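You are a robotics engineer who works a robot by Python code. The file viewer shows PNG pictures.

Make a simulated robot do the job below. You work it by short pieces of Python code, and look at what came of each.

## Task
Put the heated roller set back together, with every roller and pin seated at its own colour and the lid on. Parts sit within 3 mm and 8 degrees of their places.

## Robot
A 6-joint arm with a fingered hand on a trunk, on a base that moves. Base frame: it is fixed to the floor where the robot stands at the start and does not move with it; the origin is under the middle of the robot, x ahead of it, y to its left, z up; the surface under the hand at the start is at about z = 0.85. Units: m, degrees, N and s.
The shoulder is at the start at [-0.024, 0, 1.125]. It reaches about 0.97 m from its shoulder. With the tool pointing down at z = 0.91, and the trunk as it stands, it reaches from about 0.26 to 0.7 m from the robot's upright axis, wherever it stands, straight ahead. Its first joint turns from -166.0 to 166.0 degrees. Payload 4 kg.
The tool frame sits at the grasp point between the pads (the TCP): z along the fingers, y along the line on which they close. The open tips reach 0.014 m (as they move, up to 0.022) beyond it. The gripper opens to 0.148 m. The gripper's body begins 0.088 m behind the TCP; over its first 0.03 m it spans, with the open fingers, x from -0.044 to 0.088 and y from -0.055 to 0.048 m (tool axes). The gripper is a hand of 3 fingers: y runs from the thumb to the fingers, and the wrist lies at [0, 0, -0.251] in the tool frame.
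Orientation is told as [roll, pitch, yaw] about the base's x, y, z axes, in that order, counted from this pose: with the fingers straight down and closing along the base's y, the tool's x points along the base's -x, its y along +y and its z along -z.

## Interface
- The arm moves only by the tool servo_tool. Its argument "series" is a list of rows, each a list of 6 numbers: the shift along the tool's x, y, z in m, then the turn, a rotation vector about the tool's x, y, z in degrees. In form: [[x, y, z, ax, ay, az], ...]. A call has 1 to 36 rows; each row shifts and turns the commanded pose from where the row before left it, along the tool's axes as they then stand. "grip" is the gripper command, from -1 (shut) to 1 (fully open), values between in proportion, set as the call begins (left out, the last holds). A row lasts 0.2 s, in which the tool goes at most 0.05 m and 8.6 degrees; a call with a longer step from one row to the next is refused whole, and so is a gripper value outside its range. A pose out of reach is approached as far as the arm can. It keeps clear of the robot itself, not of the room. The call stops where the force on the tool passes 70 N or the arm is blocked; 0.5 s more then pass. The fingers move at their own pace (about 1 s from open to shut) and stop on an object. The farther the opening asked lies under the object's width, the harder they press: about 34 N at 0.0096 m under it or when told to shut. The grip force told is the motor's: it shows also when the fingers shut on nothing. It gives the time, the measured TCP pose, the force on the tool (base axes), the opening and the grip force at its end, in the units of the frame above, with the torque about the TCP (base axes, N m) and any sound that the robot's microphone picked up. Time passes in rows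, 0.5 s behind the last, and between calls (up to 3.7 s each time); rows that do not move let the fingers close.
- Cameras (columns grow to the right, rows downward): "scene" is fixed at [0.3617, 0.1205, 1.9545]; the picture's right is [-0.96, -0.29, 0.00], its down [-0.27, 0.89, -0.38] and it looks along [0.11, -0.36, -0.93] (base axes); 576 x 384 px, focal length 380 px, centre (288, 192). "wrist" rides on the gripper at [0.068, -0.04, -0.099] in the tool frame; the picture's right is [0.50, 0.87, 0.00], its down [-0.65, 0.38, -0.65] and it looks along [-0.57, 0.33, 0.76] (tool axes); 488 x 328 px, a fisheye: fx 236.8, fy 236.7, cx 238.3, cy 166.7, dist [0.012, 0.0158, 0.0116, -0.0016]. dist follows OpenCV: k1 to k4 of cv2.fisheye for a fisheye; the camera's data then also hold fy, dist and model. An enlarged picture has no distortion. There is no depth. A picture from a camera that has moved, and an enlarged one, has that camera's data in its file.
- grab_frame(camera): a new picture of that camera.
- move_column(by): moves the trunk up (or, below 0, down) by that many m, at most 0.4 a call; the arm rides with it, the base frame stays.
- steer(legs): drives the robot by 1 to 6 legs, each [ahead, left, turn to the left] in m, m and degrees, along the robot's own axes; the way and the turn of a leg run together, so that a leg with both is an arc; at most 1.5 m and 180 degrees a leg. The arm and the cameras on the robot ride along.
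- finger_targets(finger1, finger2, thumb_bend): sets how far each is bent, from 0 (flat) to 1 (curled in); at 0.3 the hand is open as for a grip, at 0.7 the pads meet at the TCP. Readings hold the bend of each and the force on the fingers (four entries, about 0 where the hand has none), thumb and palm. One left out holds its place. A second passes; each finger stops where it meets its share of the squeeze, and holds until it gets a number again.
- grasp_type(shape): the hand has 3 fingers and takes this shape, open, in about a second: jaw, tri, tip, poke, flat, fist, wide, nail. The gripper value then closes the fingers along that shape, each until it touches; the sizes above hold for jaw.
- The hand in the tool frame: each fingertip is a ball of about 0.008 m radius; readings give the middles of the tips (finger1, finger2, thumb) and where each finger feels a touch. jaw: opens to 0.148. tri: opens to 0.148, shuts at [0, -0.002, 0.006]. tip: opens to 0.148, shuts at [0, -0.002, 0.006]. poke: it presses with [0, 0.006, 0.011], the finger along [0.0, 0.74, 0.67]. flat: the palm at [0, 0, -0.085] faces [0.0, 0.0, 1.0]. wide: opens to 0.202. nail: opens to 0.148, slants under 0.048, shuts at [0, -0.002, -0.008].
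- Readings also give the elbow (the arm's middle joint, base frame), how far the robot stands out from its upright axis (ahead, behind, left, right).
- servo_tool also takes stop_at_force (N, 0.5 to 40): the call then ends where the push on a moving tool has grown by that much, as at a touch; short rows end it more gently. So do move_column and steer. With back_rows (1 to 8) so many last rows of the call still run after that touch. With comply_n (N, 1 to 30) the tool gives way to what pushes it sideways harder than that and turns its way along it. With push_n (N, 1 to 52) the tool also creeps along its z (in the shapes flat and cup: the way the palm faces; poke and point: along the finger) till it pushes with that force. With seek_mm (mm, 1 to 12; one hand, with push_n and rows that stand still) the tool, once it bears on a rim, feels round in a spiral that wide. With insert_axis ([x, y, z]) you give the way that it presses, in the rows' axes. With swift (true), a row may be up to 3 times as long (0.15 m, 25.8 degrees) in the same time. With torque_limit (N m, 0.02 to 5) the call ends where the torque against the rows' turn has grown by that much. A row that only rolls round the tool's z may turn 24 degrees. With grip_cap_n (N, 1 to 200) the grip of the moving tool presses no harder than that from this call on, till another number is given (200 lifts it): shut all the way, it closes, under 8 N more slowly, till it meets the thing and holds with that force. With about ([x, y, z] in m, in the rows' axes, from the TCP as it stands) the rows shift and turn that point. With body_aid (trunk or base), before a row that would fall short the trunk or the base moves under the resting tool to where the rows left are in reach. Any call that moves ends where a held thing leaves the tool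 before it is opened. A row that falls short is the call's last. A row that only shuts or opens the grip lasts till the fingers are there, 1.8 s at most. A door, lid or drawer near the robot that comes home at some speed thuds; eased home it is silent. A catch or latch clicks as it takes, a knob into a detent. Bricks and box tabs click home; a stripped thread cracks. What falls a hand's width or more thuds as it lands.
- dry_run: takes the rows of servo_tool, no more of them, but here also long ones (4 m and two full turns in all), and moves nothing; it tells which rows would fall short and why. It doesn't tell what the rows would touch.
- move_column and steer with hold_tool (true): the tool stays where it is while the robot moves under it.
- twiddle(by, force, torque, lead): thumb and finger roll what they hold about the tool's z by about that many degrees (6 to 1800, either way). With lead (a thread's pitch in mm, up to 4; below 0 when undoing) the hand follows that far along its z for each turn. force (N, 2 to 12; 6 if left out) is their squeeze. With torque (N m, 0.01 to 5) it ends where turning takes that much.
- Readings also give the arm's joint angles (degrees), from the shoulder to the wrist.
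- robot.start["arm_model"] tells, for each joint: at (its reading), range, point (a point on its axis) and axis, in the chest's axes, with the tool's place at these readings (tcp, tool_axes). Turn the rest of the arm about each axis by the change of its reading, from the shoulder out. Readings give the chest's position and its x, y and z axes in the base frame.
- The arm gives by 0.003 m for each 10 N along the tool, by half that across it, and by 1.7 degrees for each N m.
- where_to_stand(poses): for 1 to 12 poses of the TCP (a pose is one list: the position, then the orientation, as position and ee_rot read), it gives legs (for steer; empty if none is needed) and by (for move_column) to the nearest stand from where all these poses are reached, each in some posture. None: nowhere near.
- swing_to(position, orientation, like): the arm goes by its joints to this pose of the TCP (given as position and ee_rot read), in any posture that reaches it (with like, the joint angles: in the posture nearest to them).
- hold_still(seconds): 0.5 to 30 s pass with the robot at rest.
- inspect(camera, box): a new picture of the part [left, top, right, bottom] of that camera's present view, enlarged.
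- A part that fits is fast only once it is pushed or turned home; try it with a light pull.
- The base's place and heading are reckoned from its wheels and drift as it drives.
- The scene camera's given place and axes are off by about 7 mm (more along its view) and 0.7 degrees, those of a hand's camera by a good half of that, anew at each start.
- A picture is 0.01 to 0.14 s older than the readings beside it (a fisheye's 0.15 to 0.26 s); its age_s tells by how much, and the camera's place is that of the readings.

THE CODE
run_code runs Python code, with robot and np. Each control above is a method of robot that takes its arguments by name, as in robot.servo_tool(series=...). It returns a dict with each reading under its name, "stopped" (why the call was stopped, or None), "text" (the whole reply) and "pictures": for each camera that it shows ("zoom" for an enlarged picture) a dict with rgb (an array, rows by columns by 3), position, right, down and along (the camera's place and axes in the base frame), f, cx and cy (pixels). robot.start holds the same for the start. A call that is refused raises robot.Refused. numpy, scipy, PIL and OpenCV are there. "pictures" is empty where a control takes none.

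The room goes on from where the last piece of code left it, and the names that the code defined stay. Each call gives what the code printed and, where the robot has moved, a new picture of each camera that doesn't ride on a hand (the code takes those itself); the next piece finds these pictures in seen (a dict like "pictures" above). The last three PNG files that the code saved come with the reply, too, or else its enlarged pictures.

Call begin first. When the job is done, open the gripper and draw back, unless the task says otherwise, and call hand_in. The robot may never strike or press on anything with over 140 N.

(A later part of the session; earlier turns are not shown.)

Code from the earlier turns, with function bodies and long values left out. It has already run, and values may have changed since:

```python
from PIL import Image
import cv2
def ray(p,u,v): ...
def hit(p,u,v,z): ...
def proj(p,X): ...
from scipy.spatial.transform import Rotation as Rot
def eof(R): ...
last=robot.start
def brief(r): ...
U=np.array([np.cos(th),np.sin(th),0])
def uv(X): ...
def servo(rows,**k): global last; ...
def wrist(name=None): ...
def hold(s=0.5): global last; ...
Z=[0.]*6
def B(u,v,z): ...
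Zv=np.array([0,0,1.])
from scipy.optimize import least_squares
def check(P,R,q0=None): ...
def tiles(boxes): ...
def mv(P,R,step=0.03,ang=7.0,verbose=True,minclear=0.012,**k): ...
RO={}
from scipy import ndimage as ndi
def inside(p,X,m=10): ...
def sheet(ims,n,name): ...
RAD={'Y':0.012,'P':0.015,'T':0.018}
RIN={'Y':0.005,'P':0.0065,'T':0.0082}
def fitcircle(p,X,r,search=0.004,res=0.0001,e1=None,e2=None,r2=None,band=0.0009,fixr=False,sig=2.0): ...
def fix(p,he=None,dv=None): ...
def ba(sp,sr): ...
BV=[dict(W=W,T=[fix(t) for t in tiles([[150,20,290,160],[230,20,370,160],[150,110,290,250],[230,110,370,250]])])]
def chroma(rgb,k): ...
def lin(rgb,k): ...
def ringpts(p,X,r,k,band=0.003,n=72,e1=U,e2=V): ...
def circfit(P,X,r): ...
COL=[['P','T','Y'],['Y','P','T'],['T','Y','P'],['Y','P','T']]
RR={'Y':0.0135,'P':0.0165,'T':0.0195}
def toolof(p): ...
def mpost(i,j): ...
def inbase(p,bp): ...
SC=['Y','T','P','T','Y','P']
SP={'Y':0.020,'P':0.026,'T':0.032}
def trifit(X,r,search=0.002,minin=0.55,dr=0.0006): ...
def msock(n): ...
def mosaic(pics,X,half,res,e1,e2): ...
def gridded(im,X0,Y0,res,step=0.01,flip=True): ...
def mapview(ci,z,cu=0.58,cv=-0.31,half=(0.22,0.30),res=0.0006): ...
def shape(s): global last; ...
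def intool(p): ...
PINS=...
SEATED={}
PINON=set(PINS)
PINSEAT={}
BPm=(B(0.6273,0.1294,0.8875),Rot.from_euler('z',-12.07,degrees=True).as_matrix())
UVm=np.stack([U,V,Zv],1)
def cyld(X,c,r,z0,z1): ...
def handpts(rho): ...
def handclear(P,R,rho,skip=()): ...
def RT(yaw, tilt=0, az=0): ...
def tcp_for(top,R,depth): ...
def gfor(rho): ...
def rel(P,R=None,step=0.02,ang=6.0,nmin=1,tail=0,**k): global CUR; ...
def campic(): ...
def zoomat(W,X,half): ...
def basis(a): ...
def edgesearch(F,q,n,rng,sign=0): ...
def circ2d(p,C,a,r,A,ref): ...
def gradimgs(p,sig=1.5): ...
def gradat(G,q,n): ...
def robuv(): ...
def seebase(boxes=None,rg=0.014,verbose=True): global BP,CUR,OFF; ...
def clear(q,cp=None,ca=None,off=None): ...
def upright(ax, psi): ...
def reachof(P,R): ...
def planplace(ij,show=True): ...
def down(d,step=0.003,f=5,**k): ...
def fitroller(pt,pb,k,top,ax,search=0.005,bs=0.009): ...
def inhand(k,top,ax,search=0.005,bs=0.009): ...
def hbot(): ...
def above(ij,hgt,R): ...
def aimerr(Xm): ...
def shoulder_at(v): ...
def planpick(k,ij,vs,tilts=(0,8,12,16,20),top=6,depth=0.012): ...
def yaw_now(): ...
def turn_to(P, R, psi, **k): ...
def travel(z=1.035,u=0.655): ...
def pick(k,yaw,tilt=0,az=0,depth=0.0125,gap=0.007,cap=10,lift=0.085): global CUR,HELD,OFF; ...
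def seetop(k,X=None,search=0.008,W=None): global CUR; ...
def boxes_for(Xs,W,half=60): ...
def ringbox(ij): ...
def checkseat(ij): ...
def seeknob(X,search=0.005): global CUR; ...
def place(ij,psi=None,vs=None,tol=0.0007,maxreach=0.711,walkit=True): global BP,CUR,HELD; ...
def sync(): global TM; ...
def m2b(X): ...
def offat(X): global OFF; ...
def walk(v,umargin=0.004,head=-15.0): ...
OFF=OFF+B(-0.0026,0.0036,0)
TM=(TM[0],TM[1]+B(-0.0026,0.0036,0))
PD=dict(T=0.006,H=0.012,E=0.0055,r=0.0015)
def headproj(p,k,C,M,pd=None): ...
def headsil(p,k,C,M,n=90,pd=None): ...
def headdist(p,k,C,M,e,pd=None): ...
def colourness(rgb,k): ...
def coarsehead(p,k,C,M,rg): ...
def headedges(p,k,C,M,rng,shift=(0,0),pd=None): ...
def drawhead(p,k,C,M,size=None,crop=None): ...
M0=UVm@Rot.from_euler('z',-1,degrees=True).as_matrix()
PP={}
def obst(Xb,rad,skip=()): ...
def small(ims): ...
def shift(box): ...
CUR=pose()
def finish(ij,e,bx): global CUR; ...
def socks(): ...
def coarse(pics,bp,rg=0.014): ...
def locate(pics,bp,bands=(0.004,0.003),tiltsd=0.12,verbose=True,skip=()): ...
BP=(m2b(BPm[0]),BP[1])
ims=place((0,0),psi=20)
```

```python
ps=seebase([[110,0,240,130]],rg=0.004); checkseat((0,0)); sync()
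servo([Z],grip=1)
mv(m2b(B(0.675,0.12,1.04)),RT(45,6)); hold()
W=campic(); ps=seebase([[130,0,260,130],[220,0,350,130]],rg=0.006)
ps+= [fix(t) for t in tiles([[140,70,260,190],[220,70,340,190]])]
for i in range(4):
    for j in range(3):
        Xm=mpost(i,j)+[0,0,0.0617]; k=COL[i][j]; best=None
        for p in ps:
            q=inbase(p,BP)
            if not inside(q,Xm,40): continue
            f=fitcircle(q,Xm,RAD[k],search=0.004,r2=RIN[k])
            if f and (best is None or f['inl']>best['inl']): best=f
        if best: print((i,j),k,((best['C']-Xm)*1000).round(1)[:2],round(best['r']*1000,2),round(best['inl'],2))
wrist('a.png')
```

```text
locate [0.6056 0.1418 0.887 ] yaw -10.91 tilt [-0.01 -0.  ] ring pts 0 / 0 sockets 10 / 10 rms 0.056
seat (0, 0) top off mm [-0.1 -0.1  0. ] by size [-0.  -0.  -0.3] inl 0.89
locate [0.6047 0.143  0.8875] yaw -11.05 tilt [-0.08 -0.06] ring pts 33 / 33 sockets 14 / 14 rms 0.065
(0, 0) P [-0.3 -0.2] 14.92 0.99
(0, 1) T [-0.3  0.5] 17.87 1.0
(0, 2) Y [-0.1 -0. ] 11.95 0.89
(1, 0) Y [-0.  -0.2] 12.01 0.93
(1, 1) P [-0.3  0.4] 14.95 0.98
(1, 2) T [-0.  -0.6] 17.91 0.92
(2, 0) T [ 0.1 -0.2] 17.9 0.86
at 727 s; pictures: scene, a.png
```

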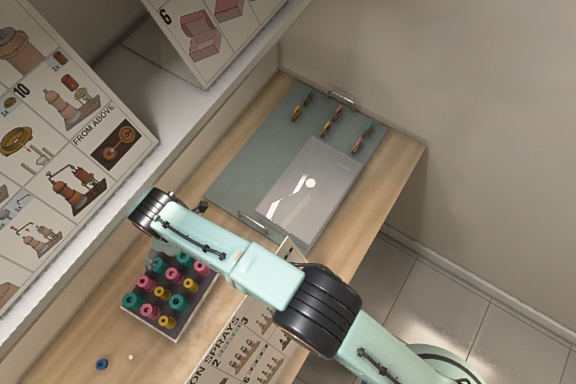

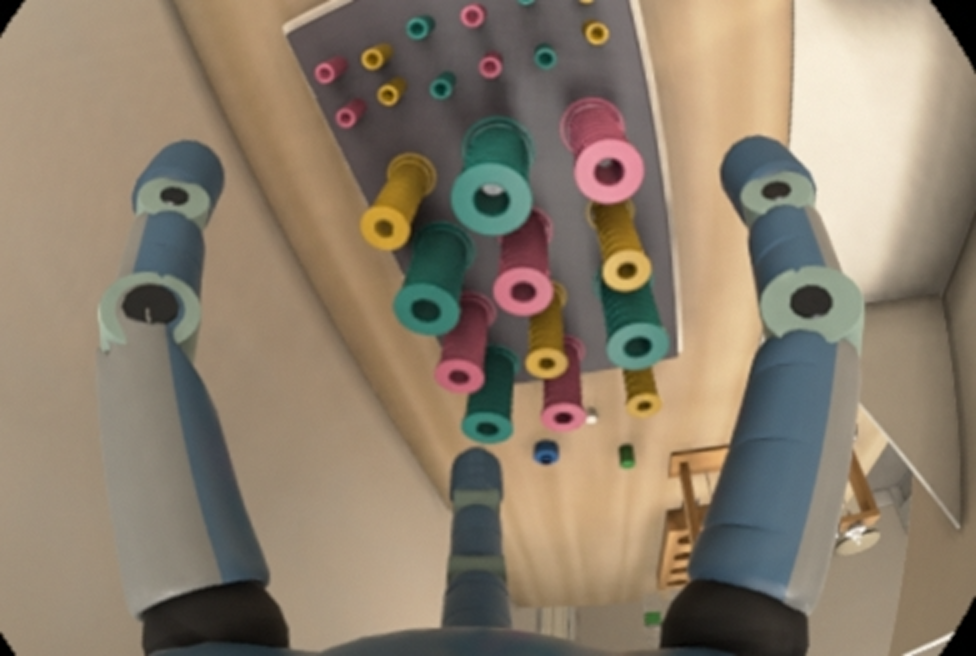

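```python
def seepin(nm,C,M,rg=0.008,W=None):
    global CUR
    k=PINS[nm][0]; W=W or campic(); p=zoomat(W,C,max(30,int((0.024+rg)/np.linalg.norm(C-W['position'])*237))); CUR=toolof(p)
    s,v=coarsehead(p,k,C,M,rg); q=proj(p,C)+s; C1=hit(p,*q,C[2]); M1=M; z0=0.9152
    for rng in (10,5):
        e=headedges(p,k,C1,M1,rng)
        def res(x):
            M2=Rot.from_rotvec(x[3:]).as_matrix()@M1; rv=Rot.from_matrix(M0.T@M2).as_rotvec()
            return np.r_[headdist(p,k,C1+x[:3],M2,e)/1.0,(C1[2]+x[2]-z0)/0.0004,rv[0]/np.radians(0.3),rv[1]/np.radians(1.5)]
        so=least_squares(res,np.zeros(6),loss='soft_l1',x_scale=[.001]*3+[.01]*3); C1=C1+so.x[:3]; M1=Rot.from_rotvec(so.x[3:]).as_matrix()@M1
    print('seepin',nm,'off',((C1-C)@UVm*1000).round(1),'z',C1[2].round(4),'rpy',Rot.from_matrix(UVm.T@M1).as_euler('xyz',degrees=True).round(1),'score',round(v,2),'inl',(np.abs(so.fun[:-3])<1.5).sum())
    return C1,M1,p
HY=np.array([0,-0.003,0.007])   # head centre in the tool frame at the grasp
def pinR(M,fwd=0,side=0):
    # thumb toward the robot; fwd: fingers lean forward; side: fingers lean toward +v
    y=M[:,1]*[1,1,0]; y/=np.linalg.norm(y); x=np.cross(y,Zv)
    R=np.stack([y,x,-Zv],1)
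    return Rot.from_rotvec(x*np.radians(side)).as_matrix()@Rot.from_rotvec(-y*np.radians(fwd)).as_matrix()@R
print(eof(pinR(M0)),eof(RT(-90)),pinR(M0,8,-5)[:,2]@UVm)
nm='p1'
servo([Z],grip=gfor(0.024)); travel(); walk(-0.27); offat(PP[nm][0])
C=PP[nm][0]+OFF; C[2]=0.9152; M=TM[0]@M0; Rg=pinR(M,8,0); Pg=C-Rg@HY
print(handclear(Pg-OFF,Rg,0.024,skip=(nm,)))
turn_to(Pg+[0,0,0.11],Rg,-90); mv(Pg+[0,0,0.04],Rg); hold()
C,M,p=seepin(nm,C,M); Image.fromarray(drawhead(p,'P',C,M)).save('a.png'); wrist('b.png')
```

```text
[   0.     0.  -105.6] [   0.     0.  -104.6] [ 0.1376 -0.0887 -0.9865]
steer [[0.0097, -0.4052, 0.0]] None [-0.0768, -0.2534, -14.7] dt 4.4 [0.5495, -0.412, 1.035] [-4.3, -4.3, 31.2]
robot (array([-0.0104, -0.2646]), -14.7) off [-0.0137  0.0132  0.    ]
(0.01558749438621076, 'holderp1')
seepin p1 off [-3.  -0.8 -0.1] z 0.9151 rpy [0.9 0.5 0.2] score 0.81 inl 60
at 741 s; pictures: scene, a.png, b.png
```

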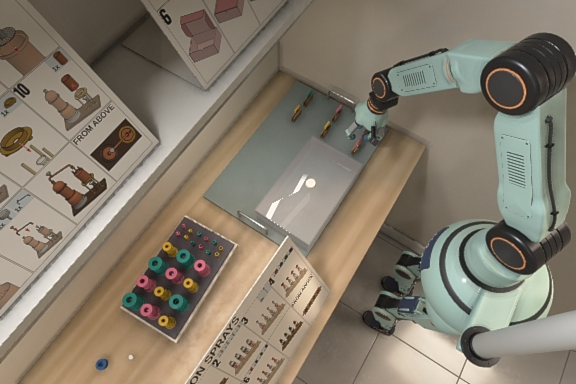

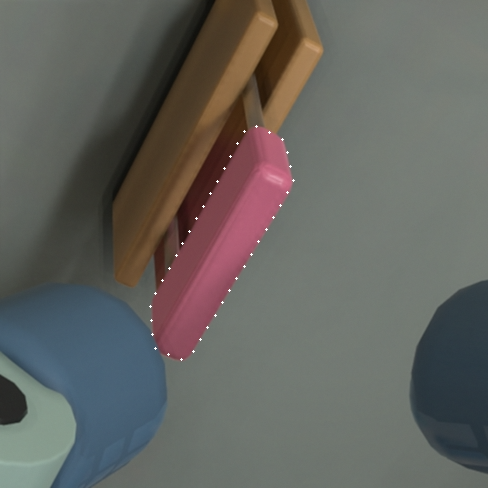

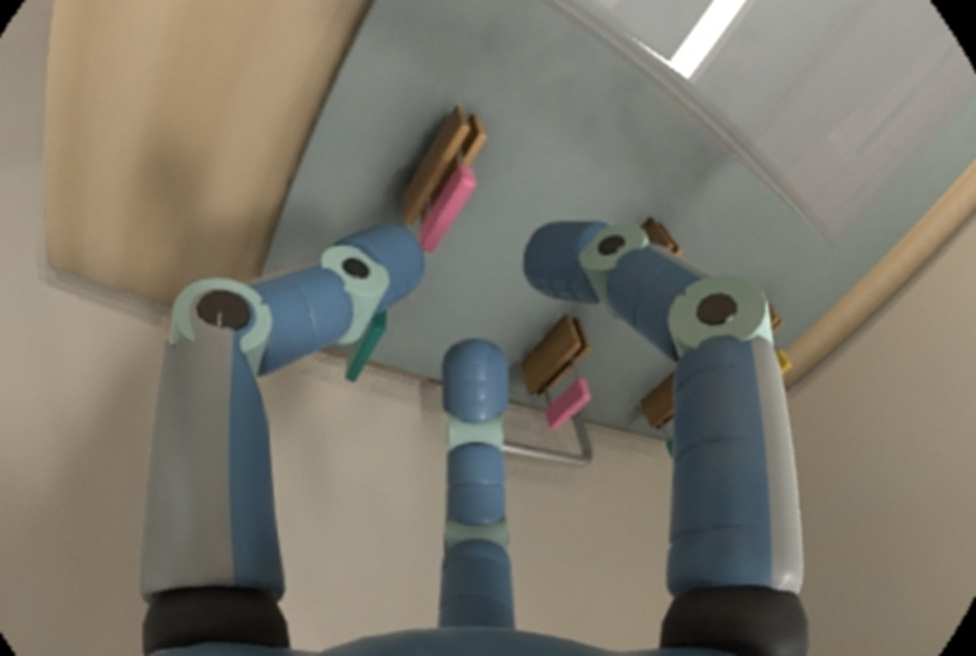

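```python
def pindown(nm,C,M,fwd,side):
    Rg=pinR(M,fwd,side); Pg=C-Rg@HY
    rel(Pg+[0,0,0.018],Rg,step=0.01); hold(); C,M,p=seepin(nm,C,M,0.003)
    Rg=pinR(M,fwd,side); Rn=Rg if np.degrees(np.linalg.norm(Rot.from_matrix(Rg@CUR[1].T).as_rotvec()))>1.0 else CUR[1]
    rel(C-Rn@HY+[0,0,0.016],Rn); r=rel(C-Rn@HY,None,step=0.004,stop_at_force=3); hold()
    if r['stopped']: raise RuntimeError('touched')
    for it in range(3):
        C,M,p=seepin(nm,C,M,0.003); d=C-CUR[1]@HY-CUR[0]; print('grasp error',(d@UVm*1000).round(1))
        if np.abs(d).max()<0.0009 or it==2: break
        rel(CUR[0]+0.8*d,None,nmin=2); hold()
    return C,M,p
C,M,p=pindown(nm,C,M,8,0); Image.fromarray(drawhead(p,'P',C,M)).save('a.png'); wrist('b.png')
```

```text
seepin p1 off [-0.4  2.   0. ] z 0.9151 rpy [ 1.5 -0.3  0.5] score 1.0 inl 83
seepin p1 off [-0.8 -1.5  0.3] z 0.9154 rpy [ 1.5 -0.1  0.5] score 1.0 inl 82
grasp error [-1.4 -0.   0.1]
seepin p1 off [ 1.2 -0.5 -0.5] z 0.915 rpy [ 1.7 -0.3  0.9] score 1.0 inl 83
grasp error [-0.8  0.9  0.6]
seepin p1 off [-1.9  2.4 -0.8] z 0.9141 rpy [ 2.3 -0.3  1.3] score 1.0 inl 83
grasp error [ 0.4  0.7 -0.2]
at 747 s; pictures: scene, a.png, b.png
```

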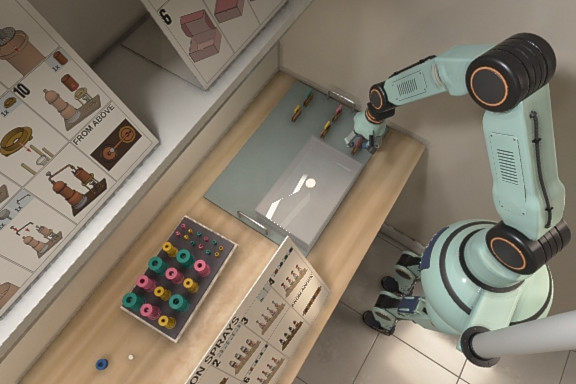

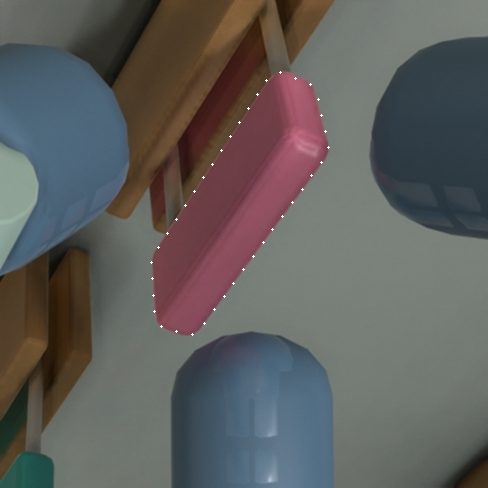

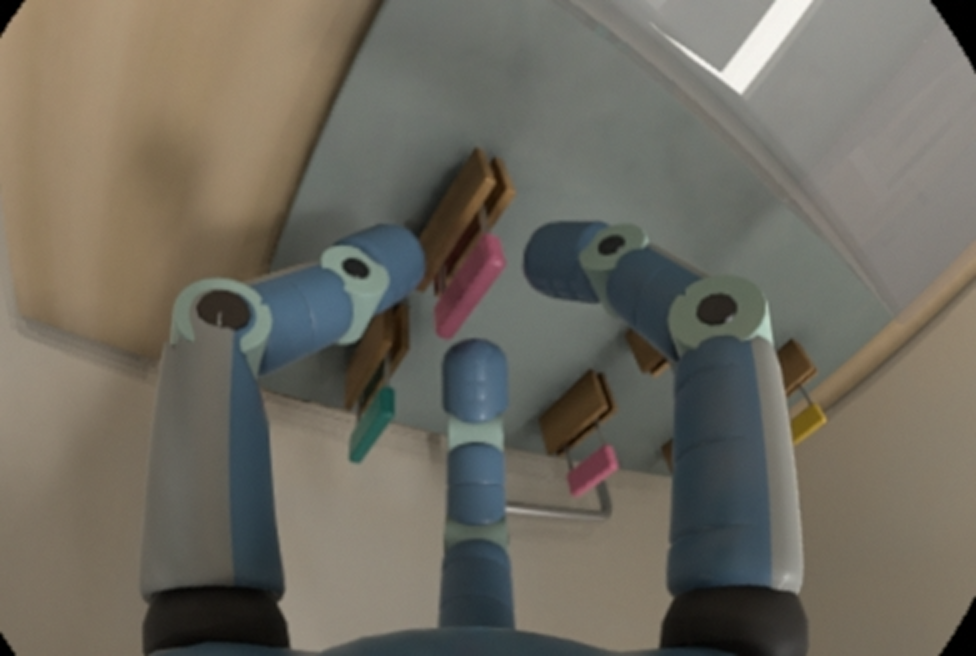

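```python
PINPIC=[(p,C,M,'P')]
Cg=(C-CUR[0])@CUR[1]; Mg=CUR[1].T@M
servo([Z]*2,grip=-1,grip_cap_n=7); r=servo([Z]*3); print(r['finger_gap'],r['finger forces'],r['fingertips'],r.get('touch'),r.get('mean force'))
W=campic(); p1=zoomat(W,C-Zv*0.01,60)
r=rel(CUR[0]+[0,0,0.035],step=0.004,stop_at_force=4); rel(CUR[0]+[0,0,0.045],step=0.012); r=hold(); print(r['finger_gap'],r['finger forces'],r['fingertips'],r.get('touch'))
W=campic(); Pt,Rt=toolof(W); p2=zoomat(W,Pt+Rt@np.array([0,-0.003,0.022]),60)
sheet([p1['rgb'],p2['rgb']],2,'a.png')
```

```text
0.0068 [5.7, 3.7, 0.0, 0.0, 6.5, 0.1] [[0.0055, 0.006, 0.0065], [-0.009, 0.0074, 0.0041], [0.0005, -0.0112, 0.0065]] [[0.0045, 0.0009, 0.0049], [-0.0069, 0.0018, 0.0036], [0.0003, -0.0056, 0.0061]] [1.27, -0.28, 0.15]
0.0082 [6.1, 3.2, 0.0, 0.0, 8.5, 0.0] [[0.0055, 0.0053, 0.0046], [-0.0093, 0.0049, 0.0034], [0.0007, -0.0112, 0.006]] [[0.0051, 0.0, 0.0052], [-0.0084, 0.0004, 0.0035], [0.0011, -0.0066, 0.006]]
at 753 s; pictures: scene, a.png
```

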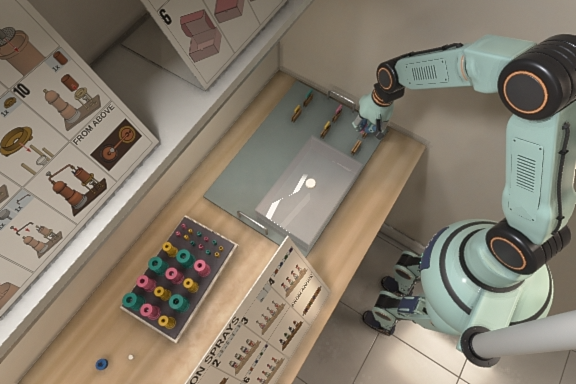

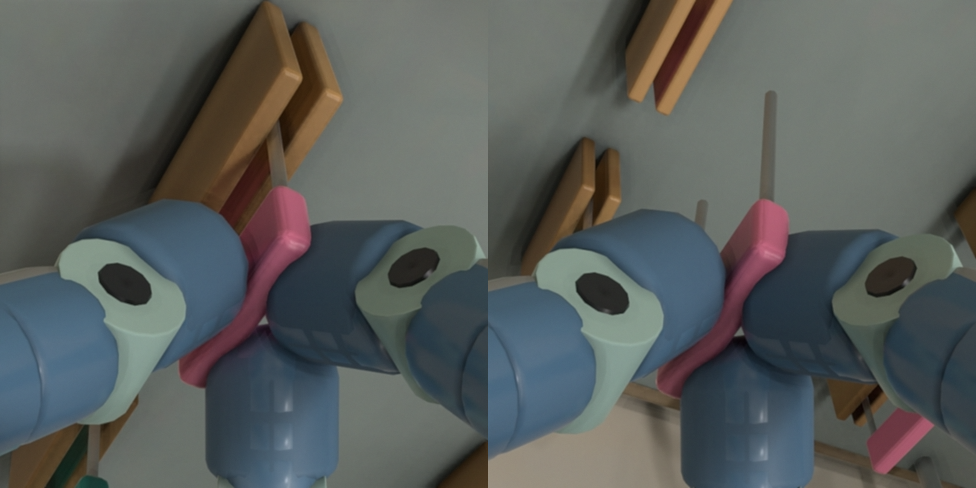

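```python
PINON.discard(nm)
LL=0.0445; RL=0.00115
def legs(k,C,M,ll=None):
    ll=LL if ll is None else ll
    return [(C+M@np.array([0,s*SP[k]/2,-PD['H']/2]),C+M@np.array([0,s*SP[k]/2,-PD['H']/2-ll+RL])) for s in (1,-1)]
def fingermask(rgb):
    f=cv2.GaussianBlur(rgb,(0,0),1.5).astype(np.float32); s=f.mean(-1)+5
    return ((f[...,2]-f[...,0])/s>0.16)&((f[...,2]-f[...,1])/s>0.03)
def legsil(p,A,T_,n=26):
    qa,qt=proj(p,A),proj(p,T_); d=(qt-qa)/np.linalg.norm(qt-qa); nn=np.array([d[1],-d[0]])
    t=np.linspace(0.1,0.97,n); X=A+(T_-A)*t[:,None]; q=proj(p,X); r=RL*p['f']/((X-p['position'])@p['along'])
    rt=RL*p['f']/((T_-p['position'])@p['along']); a=np.radians([-50,-33,-16,0,16,33,50]); nt=np.cos(a)[:,None]*d+np.sin(a)[:,None]*nn
    return np.r_[q+nn*r[:,None],q-nn*r[:,None],qt+nt*rt],np.r_[np.tile(nn,(n,1)),np.tile(-nn,(n,1)),nt]
def at(mask,q):
    H,Wd=mask.shape[:2]; return mask[np.clip(np.round(q[:,1]).astype(int),0,H-1),np.clip(np.round(q[:,0]).astype(int),0,Wd-1)]
def fitpin(p,k,C,M,coarse_=True,freeL=False,pd=None,lean=12):
    blk=ndi.binary_dilation(fingermask(p['rgb'])|(colourness(p['rgb'],k)>0.5),iterations=3); fm=ndi.binary_dilation(ndi.binary_opening(fingermask(p['rgb']),iterations=2),iterations=2)
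    G=gradimgs(p,1.2); F=np.sqrt(cv2.GaussianBlur(p['rgb'],(0,0),0.7).astype(np.float32)+4); Fc=colourness(p['rgb'],k); ll=LL
    def headpts(C,M,rng):
        q,n=headsil(p,k,C,M,140,pd); e,g,ok=edgesearch(Fc[...,None],q,n,rng,-1); ok&=g>0.3*np.percentile(g,70)
        # the thumb stands in front of the head, the two fingers behind it
        thumb=proj(p,np.array([0,-0.0115,0.004])); far=np.linalg.norm(e-thumb,axis=1)>0.0125*p['f']/0.125
        return e[ok&(far|~at(fm,e+n*3))]
    def prior(C2,M2): return np.r_[(C2-HY)/0.002,Rot.from_matrix(M2@MG.T).as_rotvec()/np.radians(6)]
    def upd(x): return C+x[:3],Rot.from_rotvec(x[3:6]).as_matrix()@M
    if coarse_:
        s,v=coarsehead(p,k,C,M,0.003); d=ray(p,*(proj(p,C)+s)); C=p['position']+d*np.linalg.norm(C-p['position'])
        for rng in (10,5):
            e=headpts(C,M,rng)
            so=least_squares(lambda x:np.r_[headdist(p,k,*upd(x),e,pd),prior(*upd(x))],np.zeros(6),loss='cauchy',f_scale=1.5,x_scale=[.001]*3+[.01]*3); C,M=upd(so.x)
        best=None
        for a in np.arange(-lean,lean+.01,0.4):
            for b in np.arange(-lean,lean+.01,0.8):
                M2=M@Rot.from_euler('xy',[b,a],degrees=True).as_matrix(); sc=0
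                for A,T_ in legs(k,C,M2):
                    q,n=legsil(p,A,T_); g=np.sqrt(gradat(G,q,n)); g[at(blk,q)]=0.22; sc+=np.minimum(g[:26],g[26:52]).sum()+1.5*g[52:].sum()
                if best is None or sc>best[0]: best=(sc,M2)
        M=best[1]
    for rng in (5,4,3,2.5):
        e=headpts(C,M,rng+2); LE=[]
        for A,T_ in legs(k,C,M,ll):
            q,n=legsil(p,A,T_); ee,g,ok=edgesearch(F,q,n,rng); e2,g2,ok2=edgesearch(F,q[52:],n[52:],rng*2); ee[52:],g[52:],ok[52:]=e2,g2,ok2
            ok&=~at(blk,q)&(g>0.012); LE.append((ee,n,ok))
        def res(x):
            C2,M2=upd(x); out=[headdist(p,k,C2,M2,e,pd)*0.7]
            for (A,T_),(ee,n,ok) in zip(legs(k,C2,M2,ll+x[6]),LE):
                w=np.r_[np.ones(52),np.ones(7)*1.5]; out.append((((legsil(p,A,T_)[0]-ee)*n).sum(1)*w)[ok])
            return np.r_[np.concatenate(out),prior(C2,M2),(ll+x[6]-LL)/(0.003 if freeL else 1e-5)]
        so=least_squares(res,np.zeros(7),loss='cauchy',f_scale=1.0,x_scale=[.001]*3+[.01]*3+[.001]); C,M=upd(so.x); ll+=so.x[6]
    inl=[int((np.abs(headdist(p,k,C,M,e,pd))<1.5).sum())]
    for (A,T_),(ee,n,ok) in zip(legs(k,C,M,ll),LE):
        g=ok&(np.abs(((legsil(p,A,T_)[0]-ee)*n).sum(1))<1.3); inl+=[int(g[:52].sum()),int(g[52:].sum())]
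    im=cv2.resize(p['rgb'],None,fx=1.5,fy=1.5,interpolation=cv2.INTER_CUBIC)
    pts=np.concatenate([headsil(p,k,C,M,50,pd)[0]]+[legsil(p,A,T_,7)[0][list(range(14))+[14,17,20]] for A,T_ in legs(k,C,M,ll)])
    for q in (pts+.5)*1.5-.5: cv2.circle(im,(int(round(q[0])),int(round(q[1]))),1,(255,255,255),-1)
    print('pin C',(C*1000).round(1),'rot',np.degrees(Rot.from_matrix(M@MG.T).as_rotvec()).round(1),'tips',[(T_*1000).round(1).tolist() for A,T_ in legs(k,C,M,ll)],'ll',round(ll*1000,1),'inl',inl,'cost',round(so.cost,1))
    return C,M,im,inl
MG=np.array([[0,1.,0],[1,0,0],[0,0,-1]])  # pin axes in the tool frame when lined up
def pinpic():
    W=campic(); Pt,Rt=toolof(W); return intool(zoomat(W,Pt+Rt@np.array([0,-0.003,0.021]),46))
pp=pinpic()
C1,M1,im1,_=fitpin(pp,'P',HY,MG); C2,M2,im2,_=fitpin(pp,'P',C1,M1,False,True); sheet([im1,im2],2,'a.png')
```

```text
pin C [-1.5 -3.5  7.9] rot [-2.1  0.8  0.7] tips [[12.2, -1.5, 57.1], [-13.8, -1.8, 57.4]] ll 44.5 inl [36, 50, 7, 10, 7] cost 19.3
pin C [-1.5 -3.5  8. ] rot [-2.2  0.7  0.7] tips [[12.1, -1.5, 57.3], [-13.9, -1.8, 57.6]] ll 44.6 inl [36, 50, 7, 10, 7] cost 20.6
at 753 s; pictures: a.png
```

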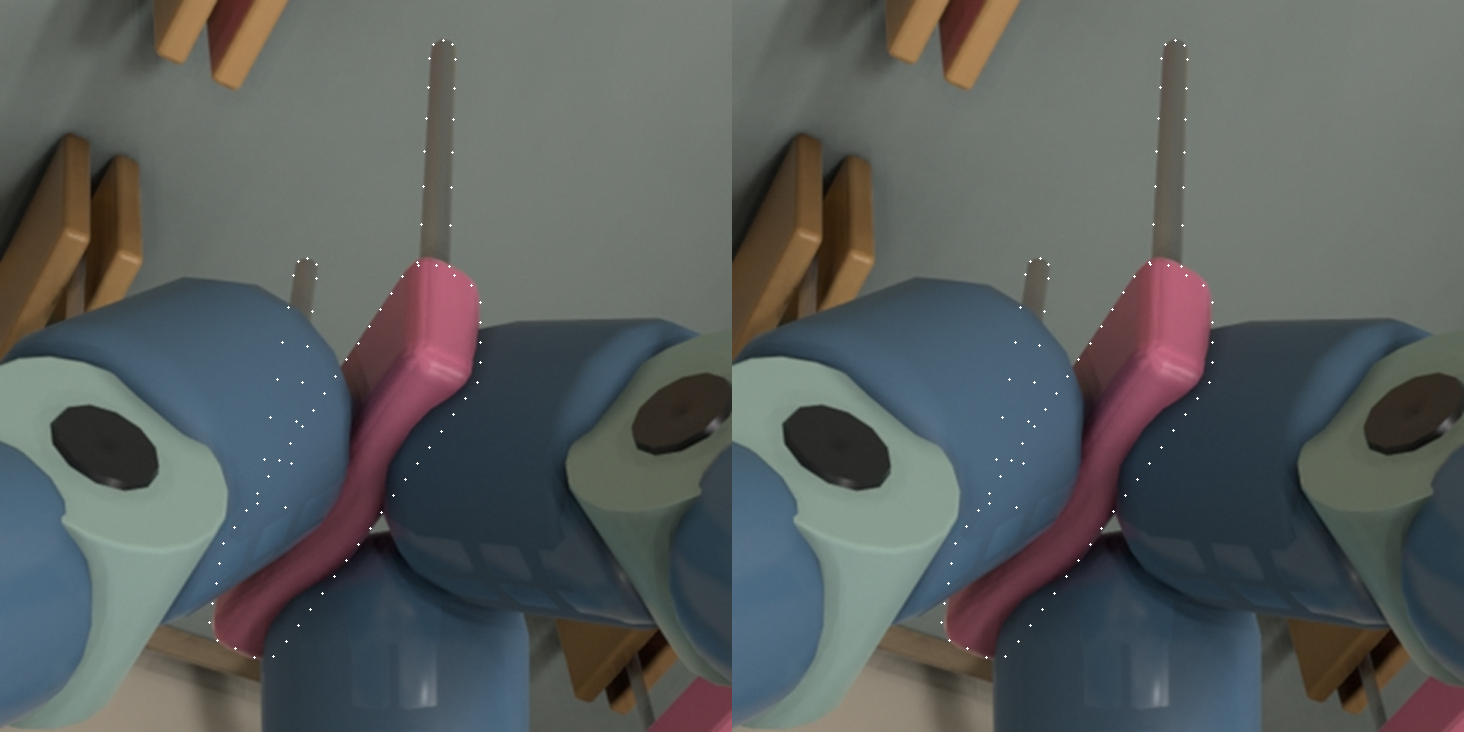

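```python
def fitpin2(k,C,M,coarse_=False,**kw):
    return fitpin(pinpic(),k,C,M,coarse_,**kw)
HP=dict(k='P',name='p1',C=C1,M=M1)
def tipmid(): return HP['C']+HP['M']@np.array([0,0,-PD['H']/2-LL])
def pinpose(n,h,fwd=0.0):
    # tool pose with the pin's tips h over the socket tops, legs leaning forward by fwd
    Mw=Rot.from_rotvec(-BP[1][:,1]*np.radians(fwd)).as_matrix()@BP[1]; R=Mw@HP['M'].T
    return BP[0]+BP[1]@(msock(n)+[0,0,h])-R@tipmid(),R
def pinerr(n):
    Mw=BP[1].T@CUR[1]@HP['M']; e=(CUR[0]+CUR[1]@tipmid()-BP[0])@BP[1]-msock(n)
    return e,np.degrees([-Mw[0,2],-Mw[1,2],np.arctan2(Mw[1,0],Mw[0,0])])
def sockbox(n,half=52):
    W=campic(); q=proj(W,BP[0]+BP[1]@(msock(n)+[-0.012 if n>0 else 0.0,0,0])); y=int(max(half,q[1]-8)); return [[int(q[0]-half),y-half,int(q[0]+half),y+half]]
n=5
travel(); walk(0.07,umargin=0.003); hold(); BP=(m2b(BPm[0]),BP[1])
mv(m2b(B(0.70,0.07,1.02)),RT(-90,4)); hold()
ps=seebase([[150,20,280,150],[220,20,350,150]]); sync()
C1,M1,im,_=fitpin2('P',HP['C'],HP['M'],True,lean=3); HP.update(C=C1,M=M1)
for fwd in (4,6,8,10): P,R=pinpose(n,0.005,fwd); print(fwd,round(reachof(P,R),4),check(P,R)[0].round(0),handclear(P-OFF-Zv*0.027,R,0.015,skip=(('s',n),)))
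Image.fromarray(im).save('a.png'); sheet([p['rgb'] for p in ps],2,'b.png')
```

```text
steer [[0.0001, 0.3347, 0.0]] None [0.0197, 0.0881, -14.8] dt 3.9 [0.6375, -0.0684, 1.0343] [8.0, 0.0, -104.3]
robot (array([-0.0031,  0.0902]), -14.8) off [-0.0205  0.0131  0.    ]
locate [0.6055 0.1427 0.8879] yaw -10.98 tilt [-0.08 -0.04] ring pts 0 / 0 sockets 15 / 15 rms 0.053
pin C [-1.5 -3.4  7.7] rot [-5.1 -3.4 -0.2] tips [[8.6, 1.0, 57.5], [-17.4, 1.0, 56.0]] ll 44.5 inl [38, 42, 3, 0, 1] cost 42.9
4 0.747 [ 1. 76.  0. 12.  3. 87. -5.] (0.018216231151171047, 'back')
6 0.7363 [ 1. 76.  0. 12.  4. 86. -5.] (0.021812199287991878, ('s', 4))
8 0.7256 [ 1. 76.  0. 12.  4. 85. -5.] (0.020875915409975583, ('s', 4))
10 0.7148 [ 1. 67.  0. 30.  4. 74. -6.] (0.01997489364210519, ('s', 4))
at 762 s; pictures: scene, a.png, b.png
```

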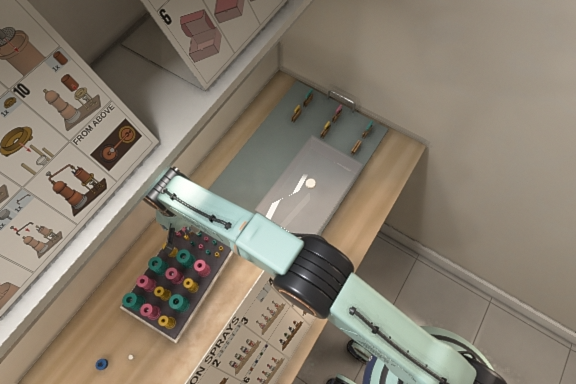

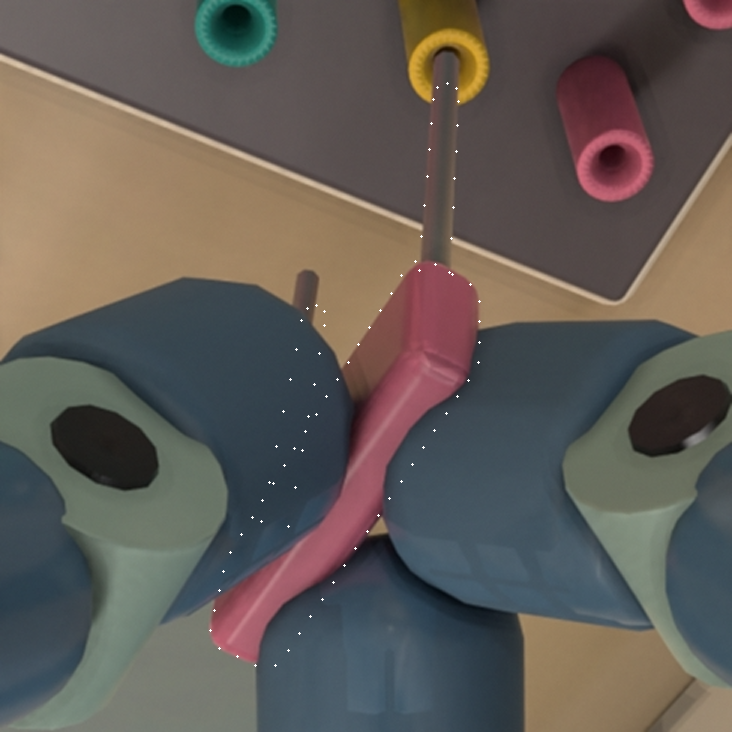

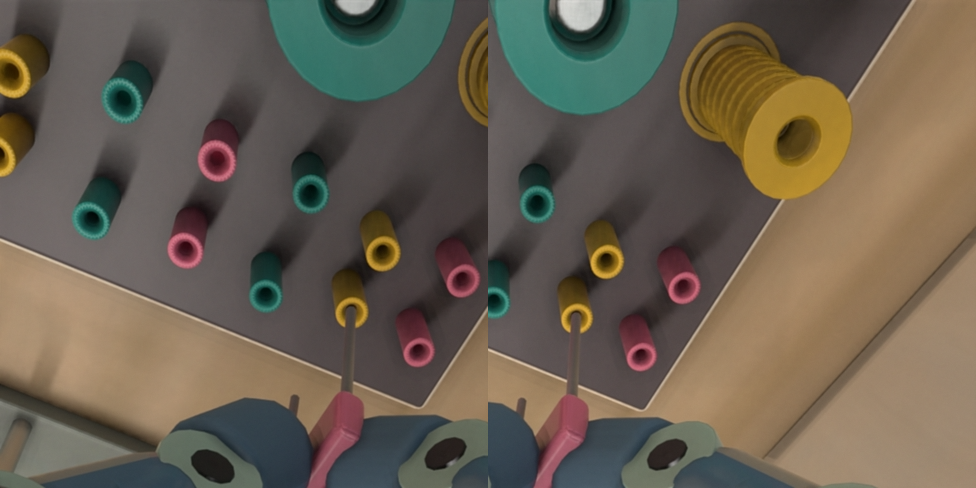

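```python
def pinfit_plain(k):
    mv(m2b(B(0.70,0.025,1.005)),RT(-90,5)); hold()
    C1,M1,im,inl=fitpin2(k,HY,MG,True,lean=8); C1,M1,im,inl=fitpin2(k,C1,M1,False) if False else (C1,M1,im,inl)
    HP.update(C=C1,M=M1); return im,inl
im,inl=pinfit_plain('P'); Image.fromarray(im).save('a.png')
for fwd in (5,6,7,8): P,R=pinpose(n,0.005,fwd); print(fwd,round(reachof(P,R),4),check(P,R)[0].round(0),eof(R))
```

```text
pin C [-1.1 -3.7  6.8] rot [-3.6 -0.3 -0.7] tips [[11.7, -0.7, 56.2], [-14.3, -0.4, 56.0]] ll 44.5 inl [28, 50, 7, 6, 1] cost 42.1
5 0.7337 [ 0. 76.  0. 12.  1. 86. -3.] [   1.4964    0.4317 -101.6377]
6 0.7283 [ 0. 76.  0. 12.  1. 85. -3.] [   2.4963    0.4431 -101.631 ]
7 0.723 [ 0. 73.  0. 18.  1. 81. -3.] [   3.4963    0.4544 -101.6241]
8 0.7176 [ 0. 69.  0. 27.  1. 76. -4.] [   4.4963    0.4655 -101.617 ]
at 763 s; pictures: scene, a.png
```

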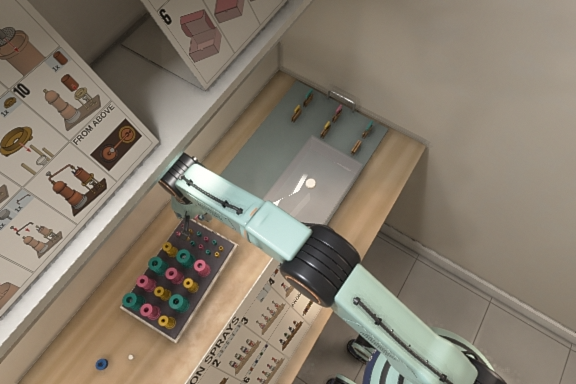

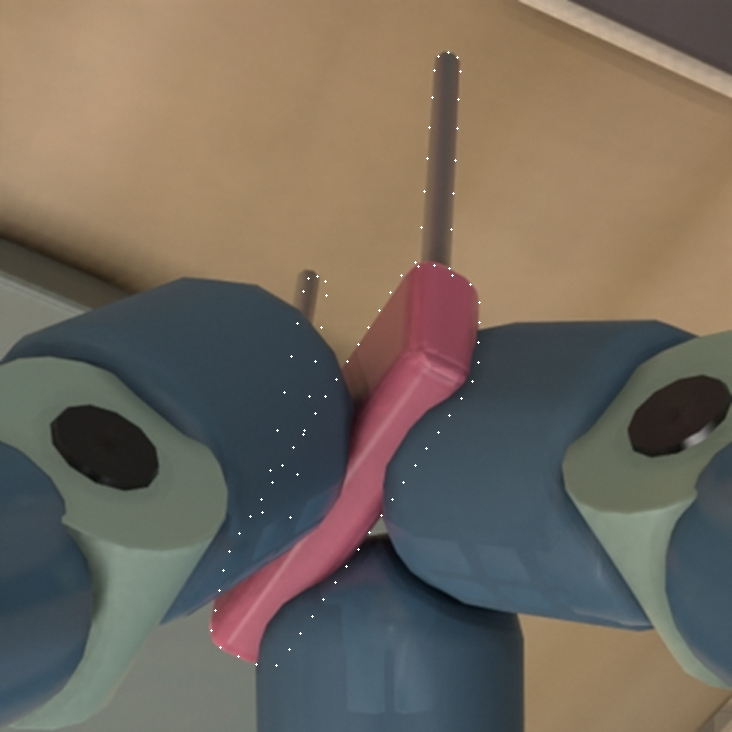

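```python
def fitpin(p,k,C,M,coarse_=True,lean=8,verbose=True):
    fm0=ndi.binary_opening(fingermask(p['rgb']),iterations=2); Fc=colourness(p['rgb'],k)
    lab,nl=ndi.label(Fc>0.5); qh=proj(p,C+M@np.array([0,SP[k]/2,0])); 
    hm=lab==(np.bincount(lab[int(qh[1])-12:int(qh[1])+12,int(qh[0])-12:int(qh[0])+12].ravel(),minlength=2)[1:].argmax()+1)
    blk=ndi.binary_dilation(fm0|hm,iterations=3); fm=ndi.binary_dilation(fm0,iterations=2)
    G=gradimgs(p,1.2); F=np.sqrt(cv2.GaussianBlur(p['rgb'],(0,0),0.7).astype(np.float32)+4)
    def headpts(C,M,rng):
        q,n=headsil(p,k,C,M,160); e,g,ok=edgesearch(Fc[...,None],q,n,rng,-1); ok&=g>0.3*np.percentile(g,70)
        X=(e-proj(p,C)); ax=proj(p,C+M[:,1]*SP[k]/2)-proj(p,C); s=X@ax/(ax@ax)
        return e[ok&((s<-1.12)|~at(fm,e+n*3))]
    def prior(C2,M2): return np.r_[(C2-HY)/0.002,Rot.from_matrix(M2@MG.T).as_rotvec()/np.radians(6)]
    def upd(C,M,x): return C+x[:3],Rot.from_rotvec(x[3:6]).as_matrix()@M
    XS=[.001]*3+[.01]*3
    if coarse_:
        for rng in (14,8,5):
            e=headpts(C,M,rng)
            so=least_squares(lambda x:np.r_[headdist(p,k,*upd(C,M,x),e),2*prior(*upd(C,M,x))],np.zeros(6),loss='cauchy',f_scale=2,x_scale=XS); C,M=upd(C,M,so.x)
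        best=None
        for a in np.arange(-lean,lean+.01,0.4):
            for b in np.arange(-lean,lean+.01,0.6):
                M2=M@Rot.from_euler('xy',[b,a],degrees=True).as_matrix()
                A,T_=legs(k,C,M2)[0]; q,n=legsil(p,A,T_); g=np.sqrt(gradat(G,q,n)); g[at(blk,q)]=0.15; sc=np.minimum(g[:26],g[26:52]).sum()+2*g[52:].sum()
                if best is None or sc>best[0]: best=(sc,M2)
        M=best[1]
    def fine(C,M):
        for rng in (4,3,2.5):
            e=headpts(C,M,rng+2); LE=[]
            for A,T_ in legs(k,C,M):
                q,n=legsil(p,A,T_); ee,g,ok=edgesearch(F,q,n,rng); e2,g2,ok2=edgesearch(F,q[52:],n[52:],rng*1.6); ee[52:],g[52:],ok[52:]=e2,g2,ok2
                ok&=~at(blk,q)&(g>0.02); LE.append((ee,n,ok))
            def res(x):
                C2,M2=upd(C,M,x); out=[headdist(p,k,C2,M2,e)*0.6]
                for (A,T_),(ee,n,ok) in zip(legs(k,C2,M2),LE):
                    w=np.r_[np.ones(52),np.ones(7)*1.5]; out.append((((legsil(p,A,T_)[0]-ee)*n).sum(1)*w)[ok])
                return np.r_[np.concatenate(out),prior(C2,M2)]
            so=least_squares(res,np.zeros(6),loss='cauchy',f_scale=1.2,x_scale=XS); C,M=upd(C,M,so.x)
        inl=[int((np.abs(headdist(p,k,C,M,e))<1.5).sum()),len(e)]
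        for (A,T_),(ee,n,ok) in zip(legs(k,C,M),LE):
            g=ok&(np.abs(((legsil(p,A,T_)[0]-ee)*n).sum(1))<1.3); inl+=[int(g[:52].sum()),int(g[52:].sum())]
        return 0.5*inl[0]+0.5*inl[2]+3*inl[3]+inl[4]+3*inl[5],C,M,inl
    r0=fine(C,M); _,C,M,_=r0; rs=[r0]
    # search the far tip: turns about the near leg and about the line of sight through it
    A,T_=legs(k,C,M)[0]; d=T_-p['position']; d/=np.linalg.norm(d); cand=[]
    for a in np.arange(-8,8.1,0.5):
        for b in np.arange(-3,3.1,0.5):
            nrm=np.cross(d,M[:,2]); nrm/=np.linalg.norm(nrm)
            Q=(Rot.from_rotvec(nrm*np.radians(b))*Rot.from_rotvec(M[:,2]*np.radians(a))).as_matrix(); C2=T_+Q@(C-T_); M2=Q@M
            q,n=legsil(p,*legs(k,C2,M2)[1]); g=np.sqrt(gradat(G,q,n)); g[at(blk,q)]=0; cand.append((np.minimum(g[:26],g[26:52]).sum()+g[52:].sum()-0.02*abs(a)-0.05*abs(b),C2,M2))
    _,C2,M2=max(cand,key=lambda c:c[0]); rs.append(fine(C2,M2))
    _,C,M,inl=max(rs,key=lambda r:r[0])
    im=cv2.resize(p['rgb'],None,fx=1.5,fy=1.5,interpolation=cv2.INTER_CUBIC)
    pts=np.concatenate([headsil(p,k,C,M,50)[0]]+[legsil(p,A,T_,7)[0][list(range(14))+[14,17,20]] for A,T_ in legs(k,C,M)])
    for q in (pts+.5)*1.5-.5: cv2.circle(im,(int(round(q[0])),int(round(q[1]))),1,(255,255,255),-1)
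    if verbose: print('pin C',(C*1000).round(1),'rot',np.degrees(Rot.from_matrix(M@MG.T).as_rotvec()).round(1),'tips',[(T_*1000).round(1).tolist() for A,T_ in legs(k,C,M)],'inl',inl)
    return C,M,im,inl
C1,M1,im,inl=fitpin2('P',HY,MG,True); fitpin(pp,'P',HY,MG); HP.update(C=C1,M=M1); Image.fromarray(im).save('a.png')
```

```text
pin C [-1.6 -3.5  7.6] rot [-3.  0.  1.] tips [[11.4, -0.7, 56.8], [-14.6, -1.1, 56.8]] inl [34, 53, 49, 7, 8, 7]
pin C [-1.4 -3.5  7.9] rot [-2.1  0.7  0.7] tips [[12.2, -1.5, 57.0], [-13.8, -1.8, 57.3]] inl [38, 58, 50, 7, 10, 7]
at 763 s; pictures: a.png
```

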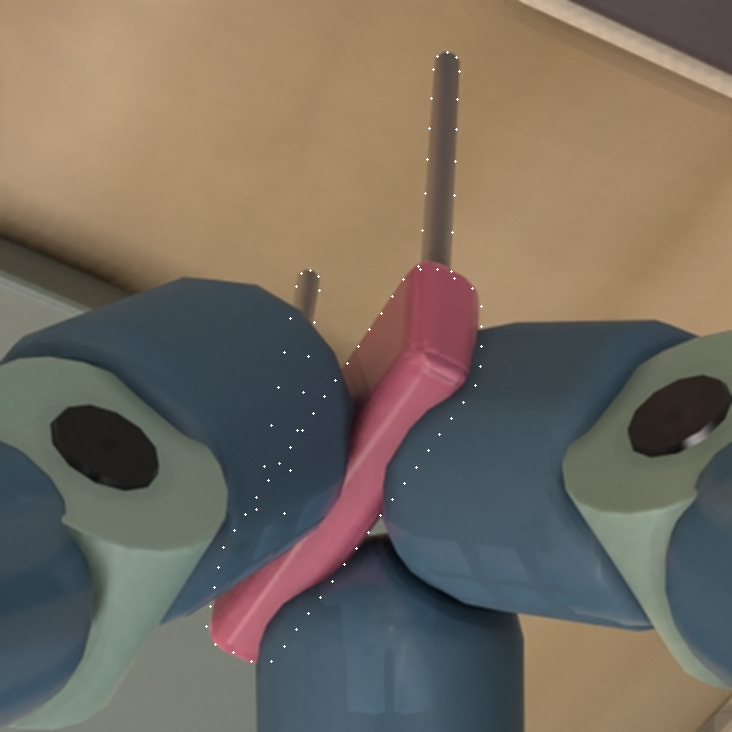

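```python
def pinaim(n,fwd,h=0.004,tol=0.0006):
    P,R=pinpose(n,0.045,fwd); 
    if reachof(P,R)>0.719: P=P-U*(reachof(P,R)-0.717)
    mv(P,R); hold(); ps=seebase(sockbox(n,60),rg=0.005)
    P,R=pinpose(n,0.014,fwd); rel(P,R,step=0.01); P,R=pinpose(n,h+0.002,fwd); rel(P,R,step=0.004); hold(); bx=sockbox(n)
    for it in range(7):
        ps=seebase(bx,rg=0.004,verbose=False); e,a=pinerr(n); print('tips',(e*1000).round(1),'lean fwd/side, yaw',a.round(1))
        bad=np.abs(a-[fwd,0,0]).max()>0.9
        if np.linalg.norm(e[:2])<tol and not bad and e[2]<h+0.003: return ps,bx,e
        P,R=pinpose(n,h,fwd)
        if not bad: R=CUR[1]; P=CUR[0]-BP[1]@((e-[0,0,h])*0.85)
        rel(P,R,nmin=2); hold()
    raise RuntimeError('aim does not settle')
def showaim(n):
    W=campic(); p=zoomat(W,BP[0]+BP[1]@(msock(n)+[0,0,0.008]),36); im=cv2.resize(p['rgb'],None,fx=1.5,fy=1.5,interpolation=cv2.INTER_CUBIC)
    for A,T_ in legs(HP['k'],CUR[0]+CUR[1]@HP['C'],CUR[1]@HP['M']):
        q=(proj(p,T_)+.5)*1.5-.5; cv2.circle(im,(int(q[0]),int(q[1])),2,(255,255,255),-1)
    return im
ps,bx,e=pinaim(5,8); Image.fromarray(showaim(5)).save('a.png'); print(brief(last))
```

```text
locate [0.6057 0.1411 0.8894] yaw -10.9 tilt [ 0.01 -0.03] ring pts 0 / 0 sockets 6 / 6 rms 0.046
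tips [-0.   1.3  6.2] lean fwd/side, yaw [ 8.1  0.1 -0. ]
tips [-1.  -0.3  3.7] lean fwd/side, yaw [ 8.1  0.2 -0.1]
tips [-0.1  0.3  4.8] lean fwd/side, yaw [ 8.   0.2 -0.1]
{'stopped': None, 'position': [0.7207, -0.0983, 0.9728], 'ee_rot': [5.1, 0.2, -99.9], 'wrist_force': [0.1, -0.5, -0.5], 'finger_gap': 0.0081, 'grip_force': 6.8, 'joint angles': [0.2, 67.5, 0.0, 29.4, 0.6, 74.0, -5.2]}
at 770 s; pictures: scene, a.png
```

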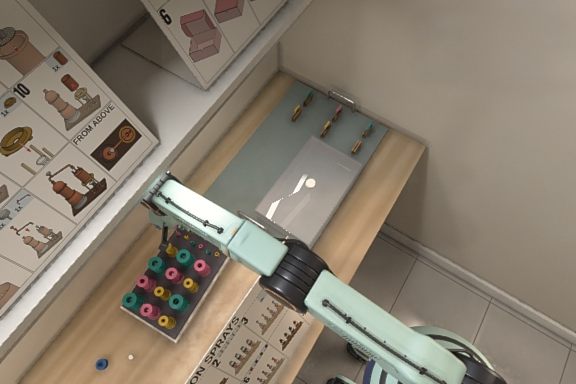

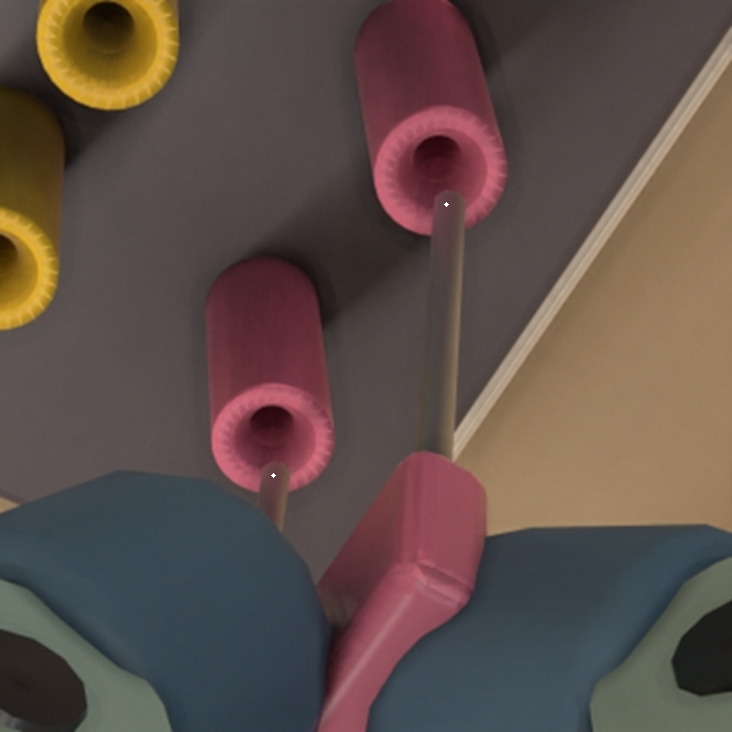

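```python
r=rel(CUR[0]+BP[1]@np.array([0.0008,0,-(e[2]+0.009)]),step=0.0015,stop_at_force=3); r=hold(1.0); print(brief(r),r['text'].split('\n')[4])
ps=seebase(bx,rg=0.003); e,a=pinerr(5); print('tips',(e*1000).round(1),a.round(1)); Image.fromarray(showaim(5)).save('a.png')
```

```text
{'stopped': None, 'position': [0.7228, -0.0982, 0.9592], 'ee_rot': [5.1, 0.2, -99.9], 'wrist_force': [-0.4, 0.3, 0.2], 'finger_gap': 0.0081, 'grip_force': 7.2, 'joint angles': [0.3, 69.2, 0.0, 28.1, 0.6, 73.6, -5.3]} mean force: [-0.31, -0.05, -0.12]
locate [0.6049 0.1415 0.8877] yaw -10.91 tilt [0. 0.] ring pts 0 / 0 sockets 4 / 4 rms 0.013
tips [ 1.8 -1.1 -8.2] [ 8.   0.2 -0.1]
at 773 s; pictures: scene, a.png
```

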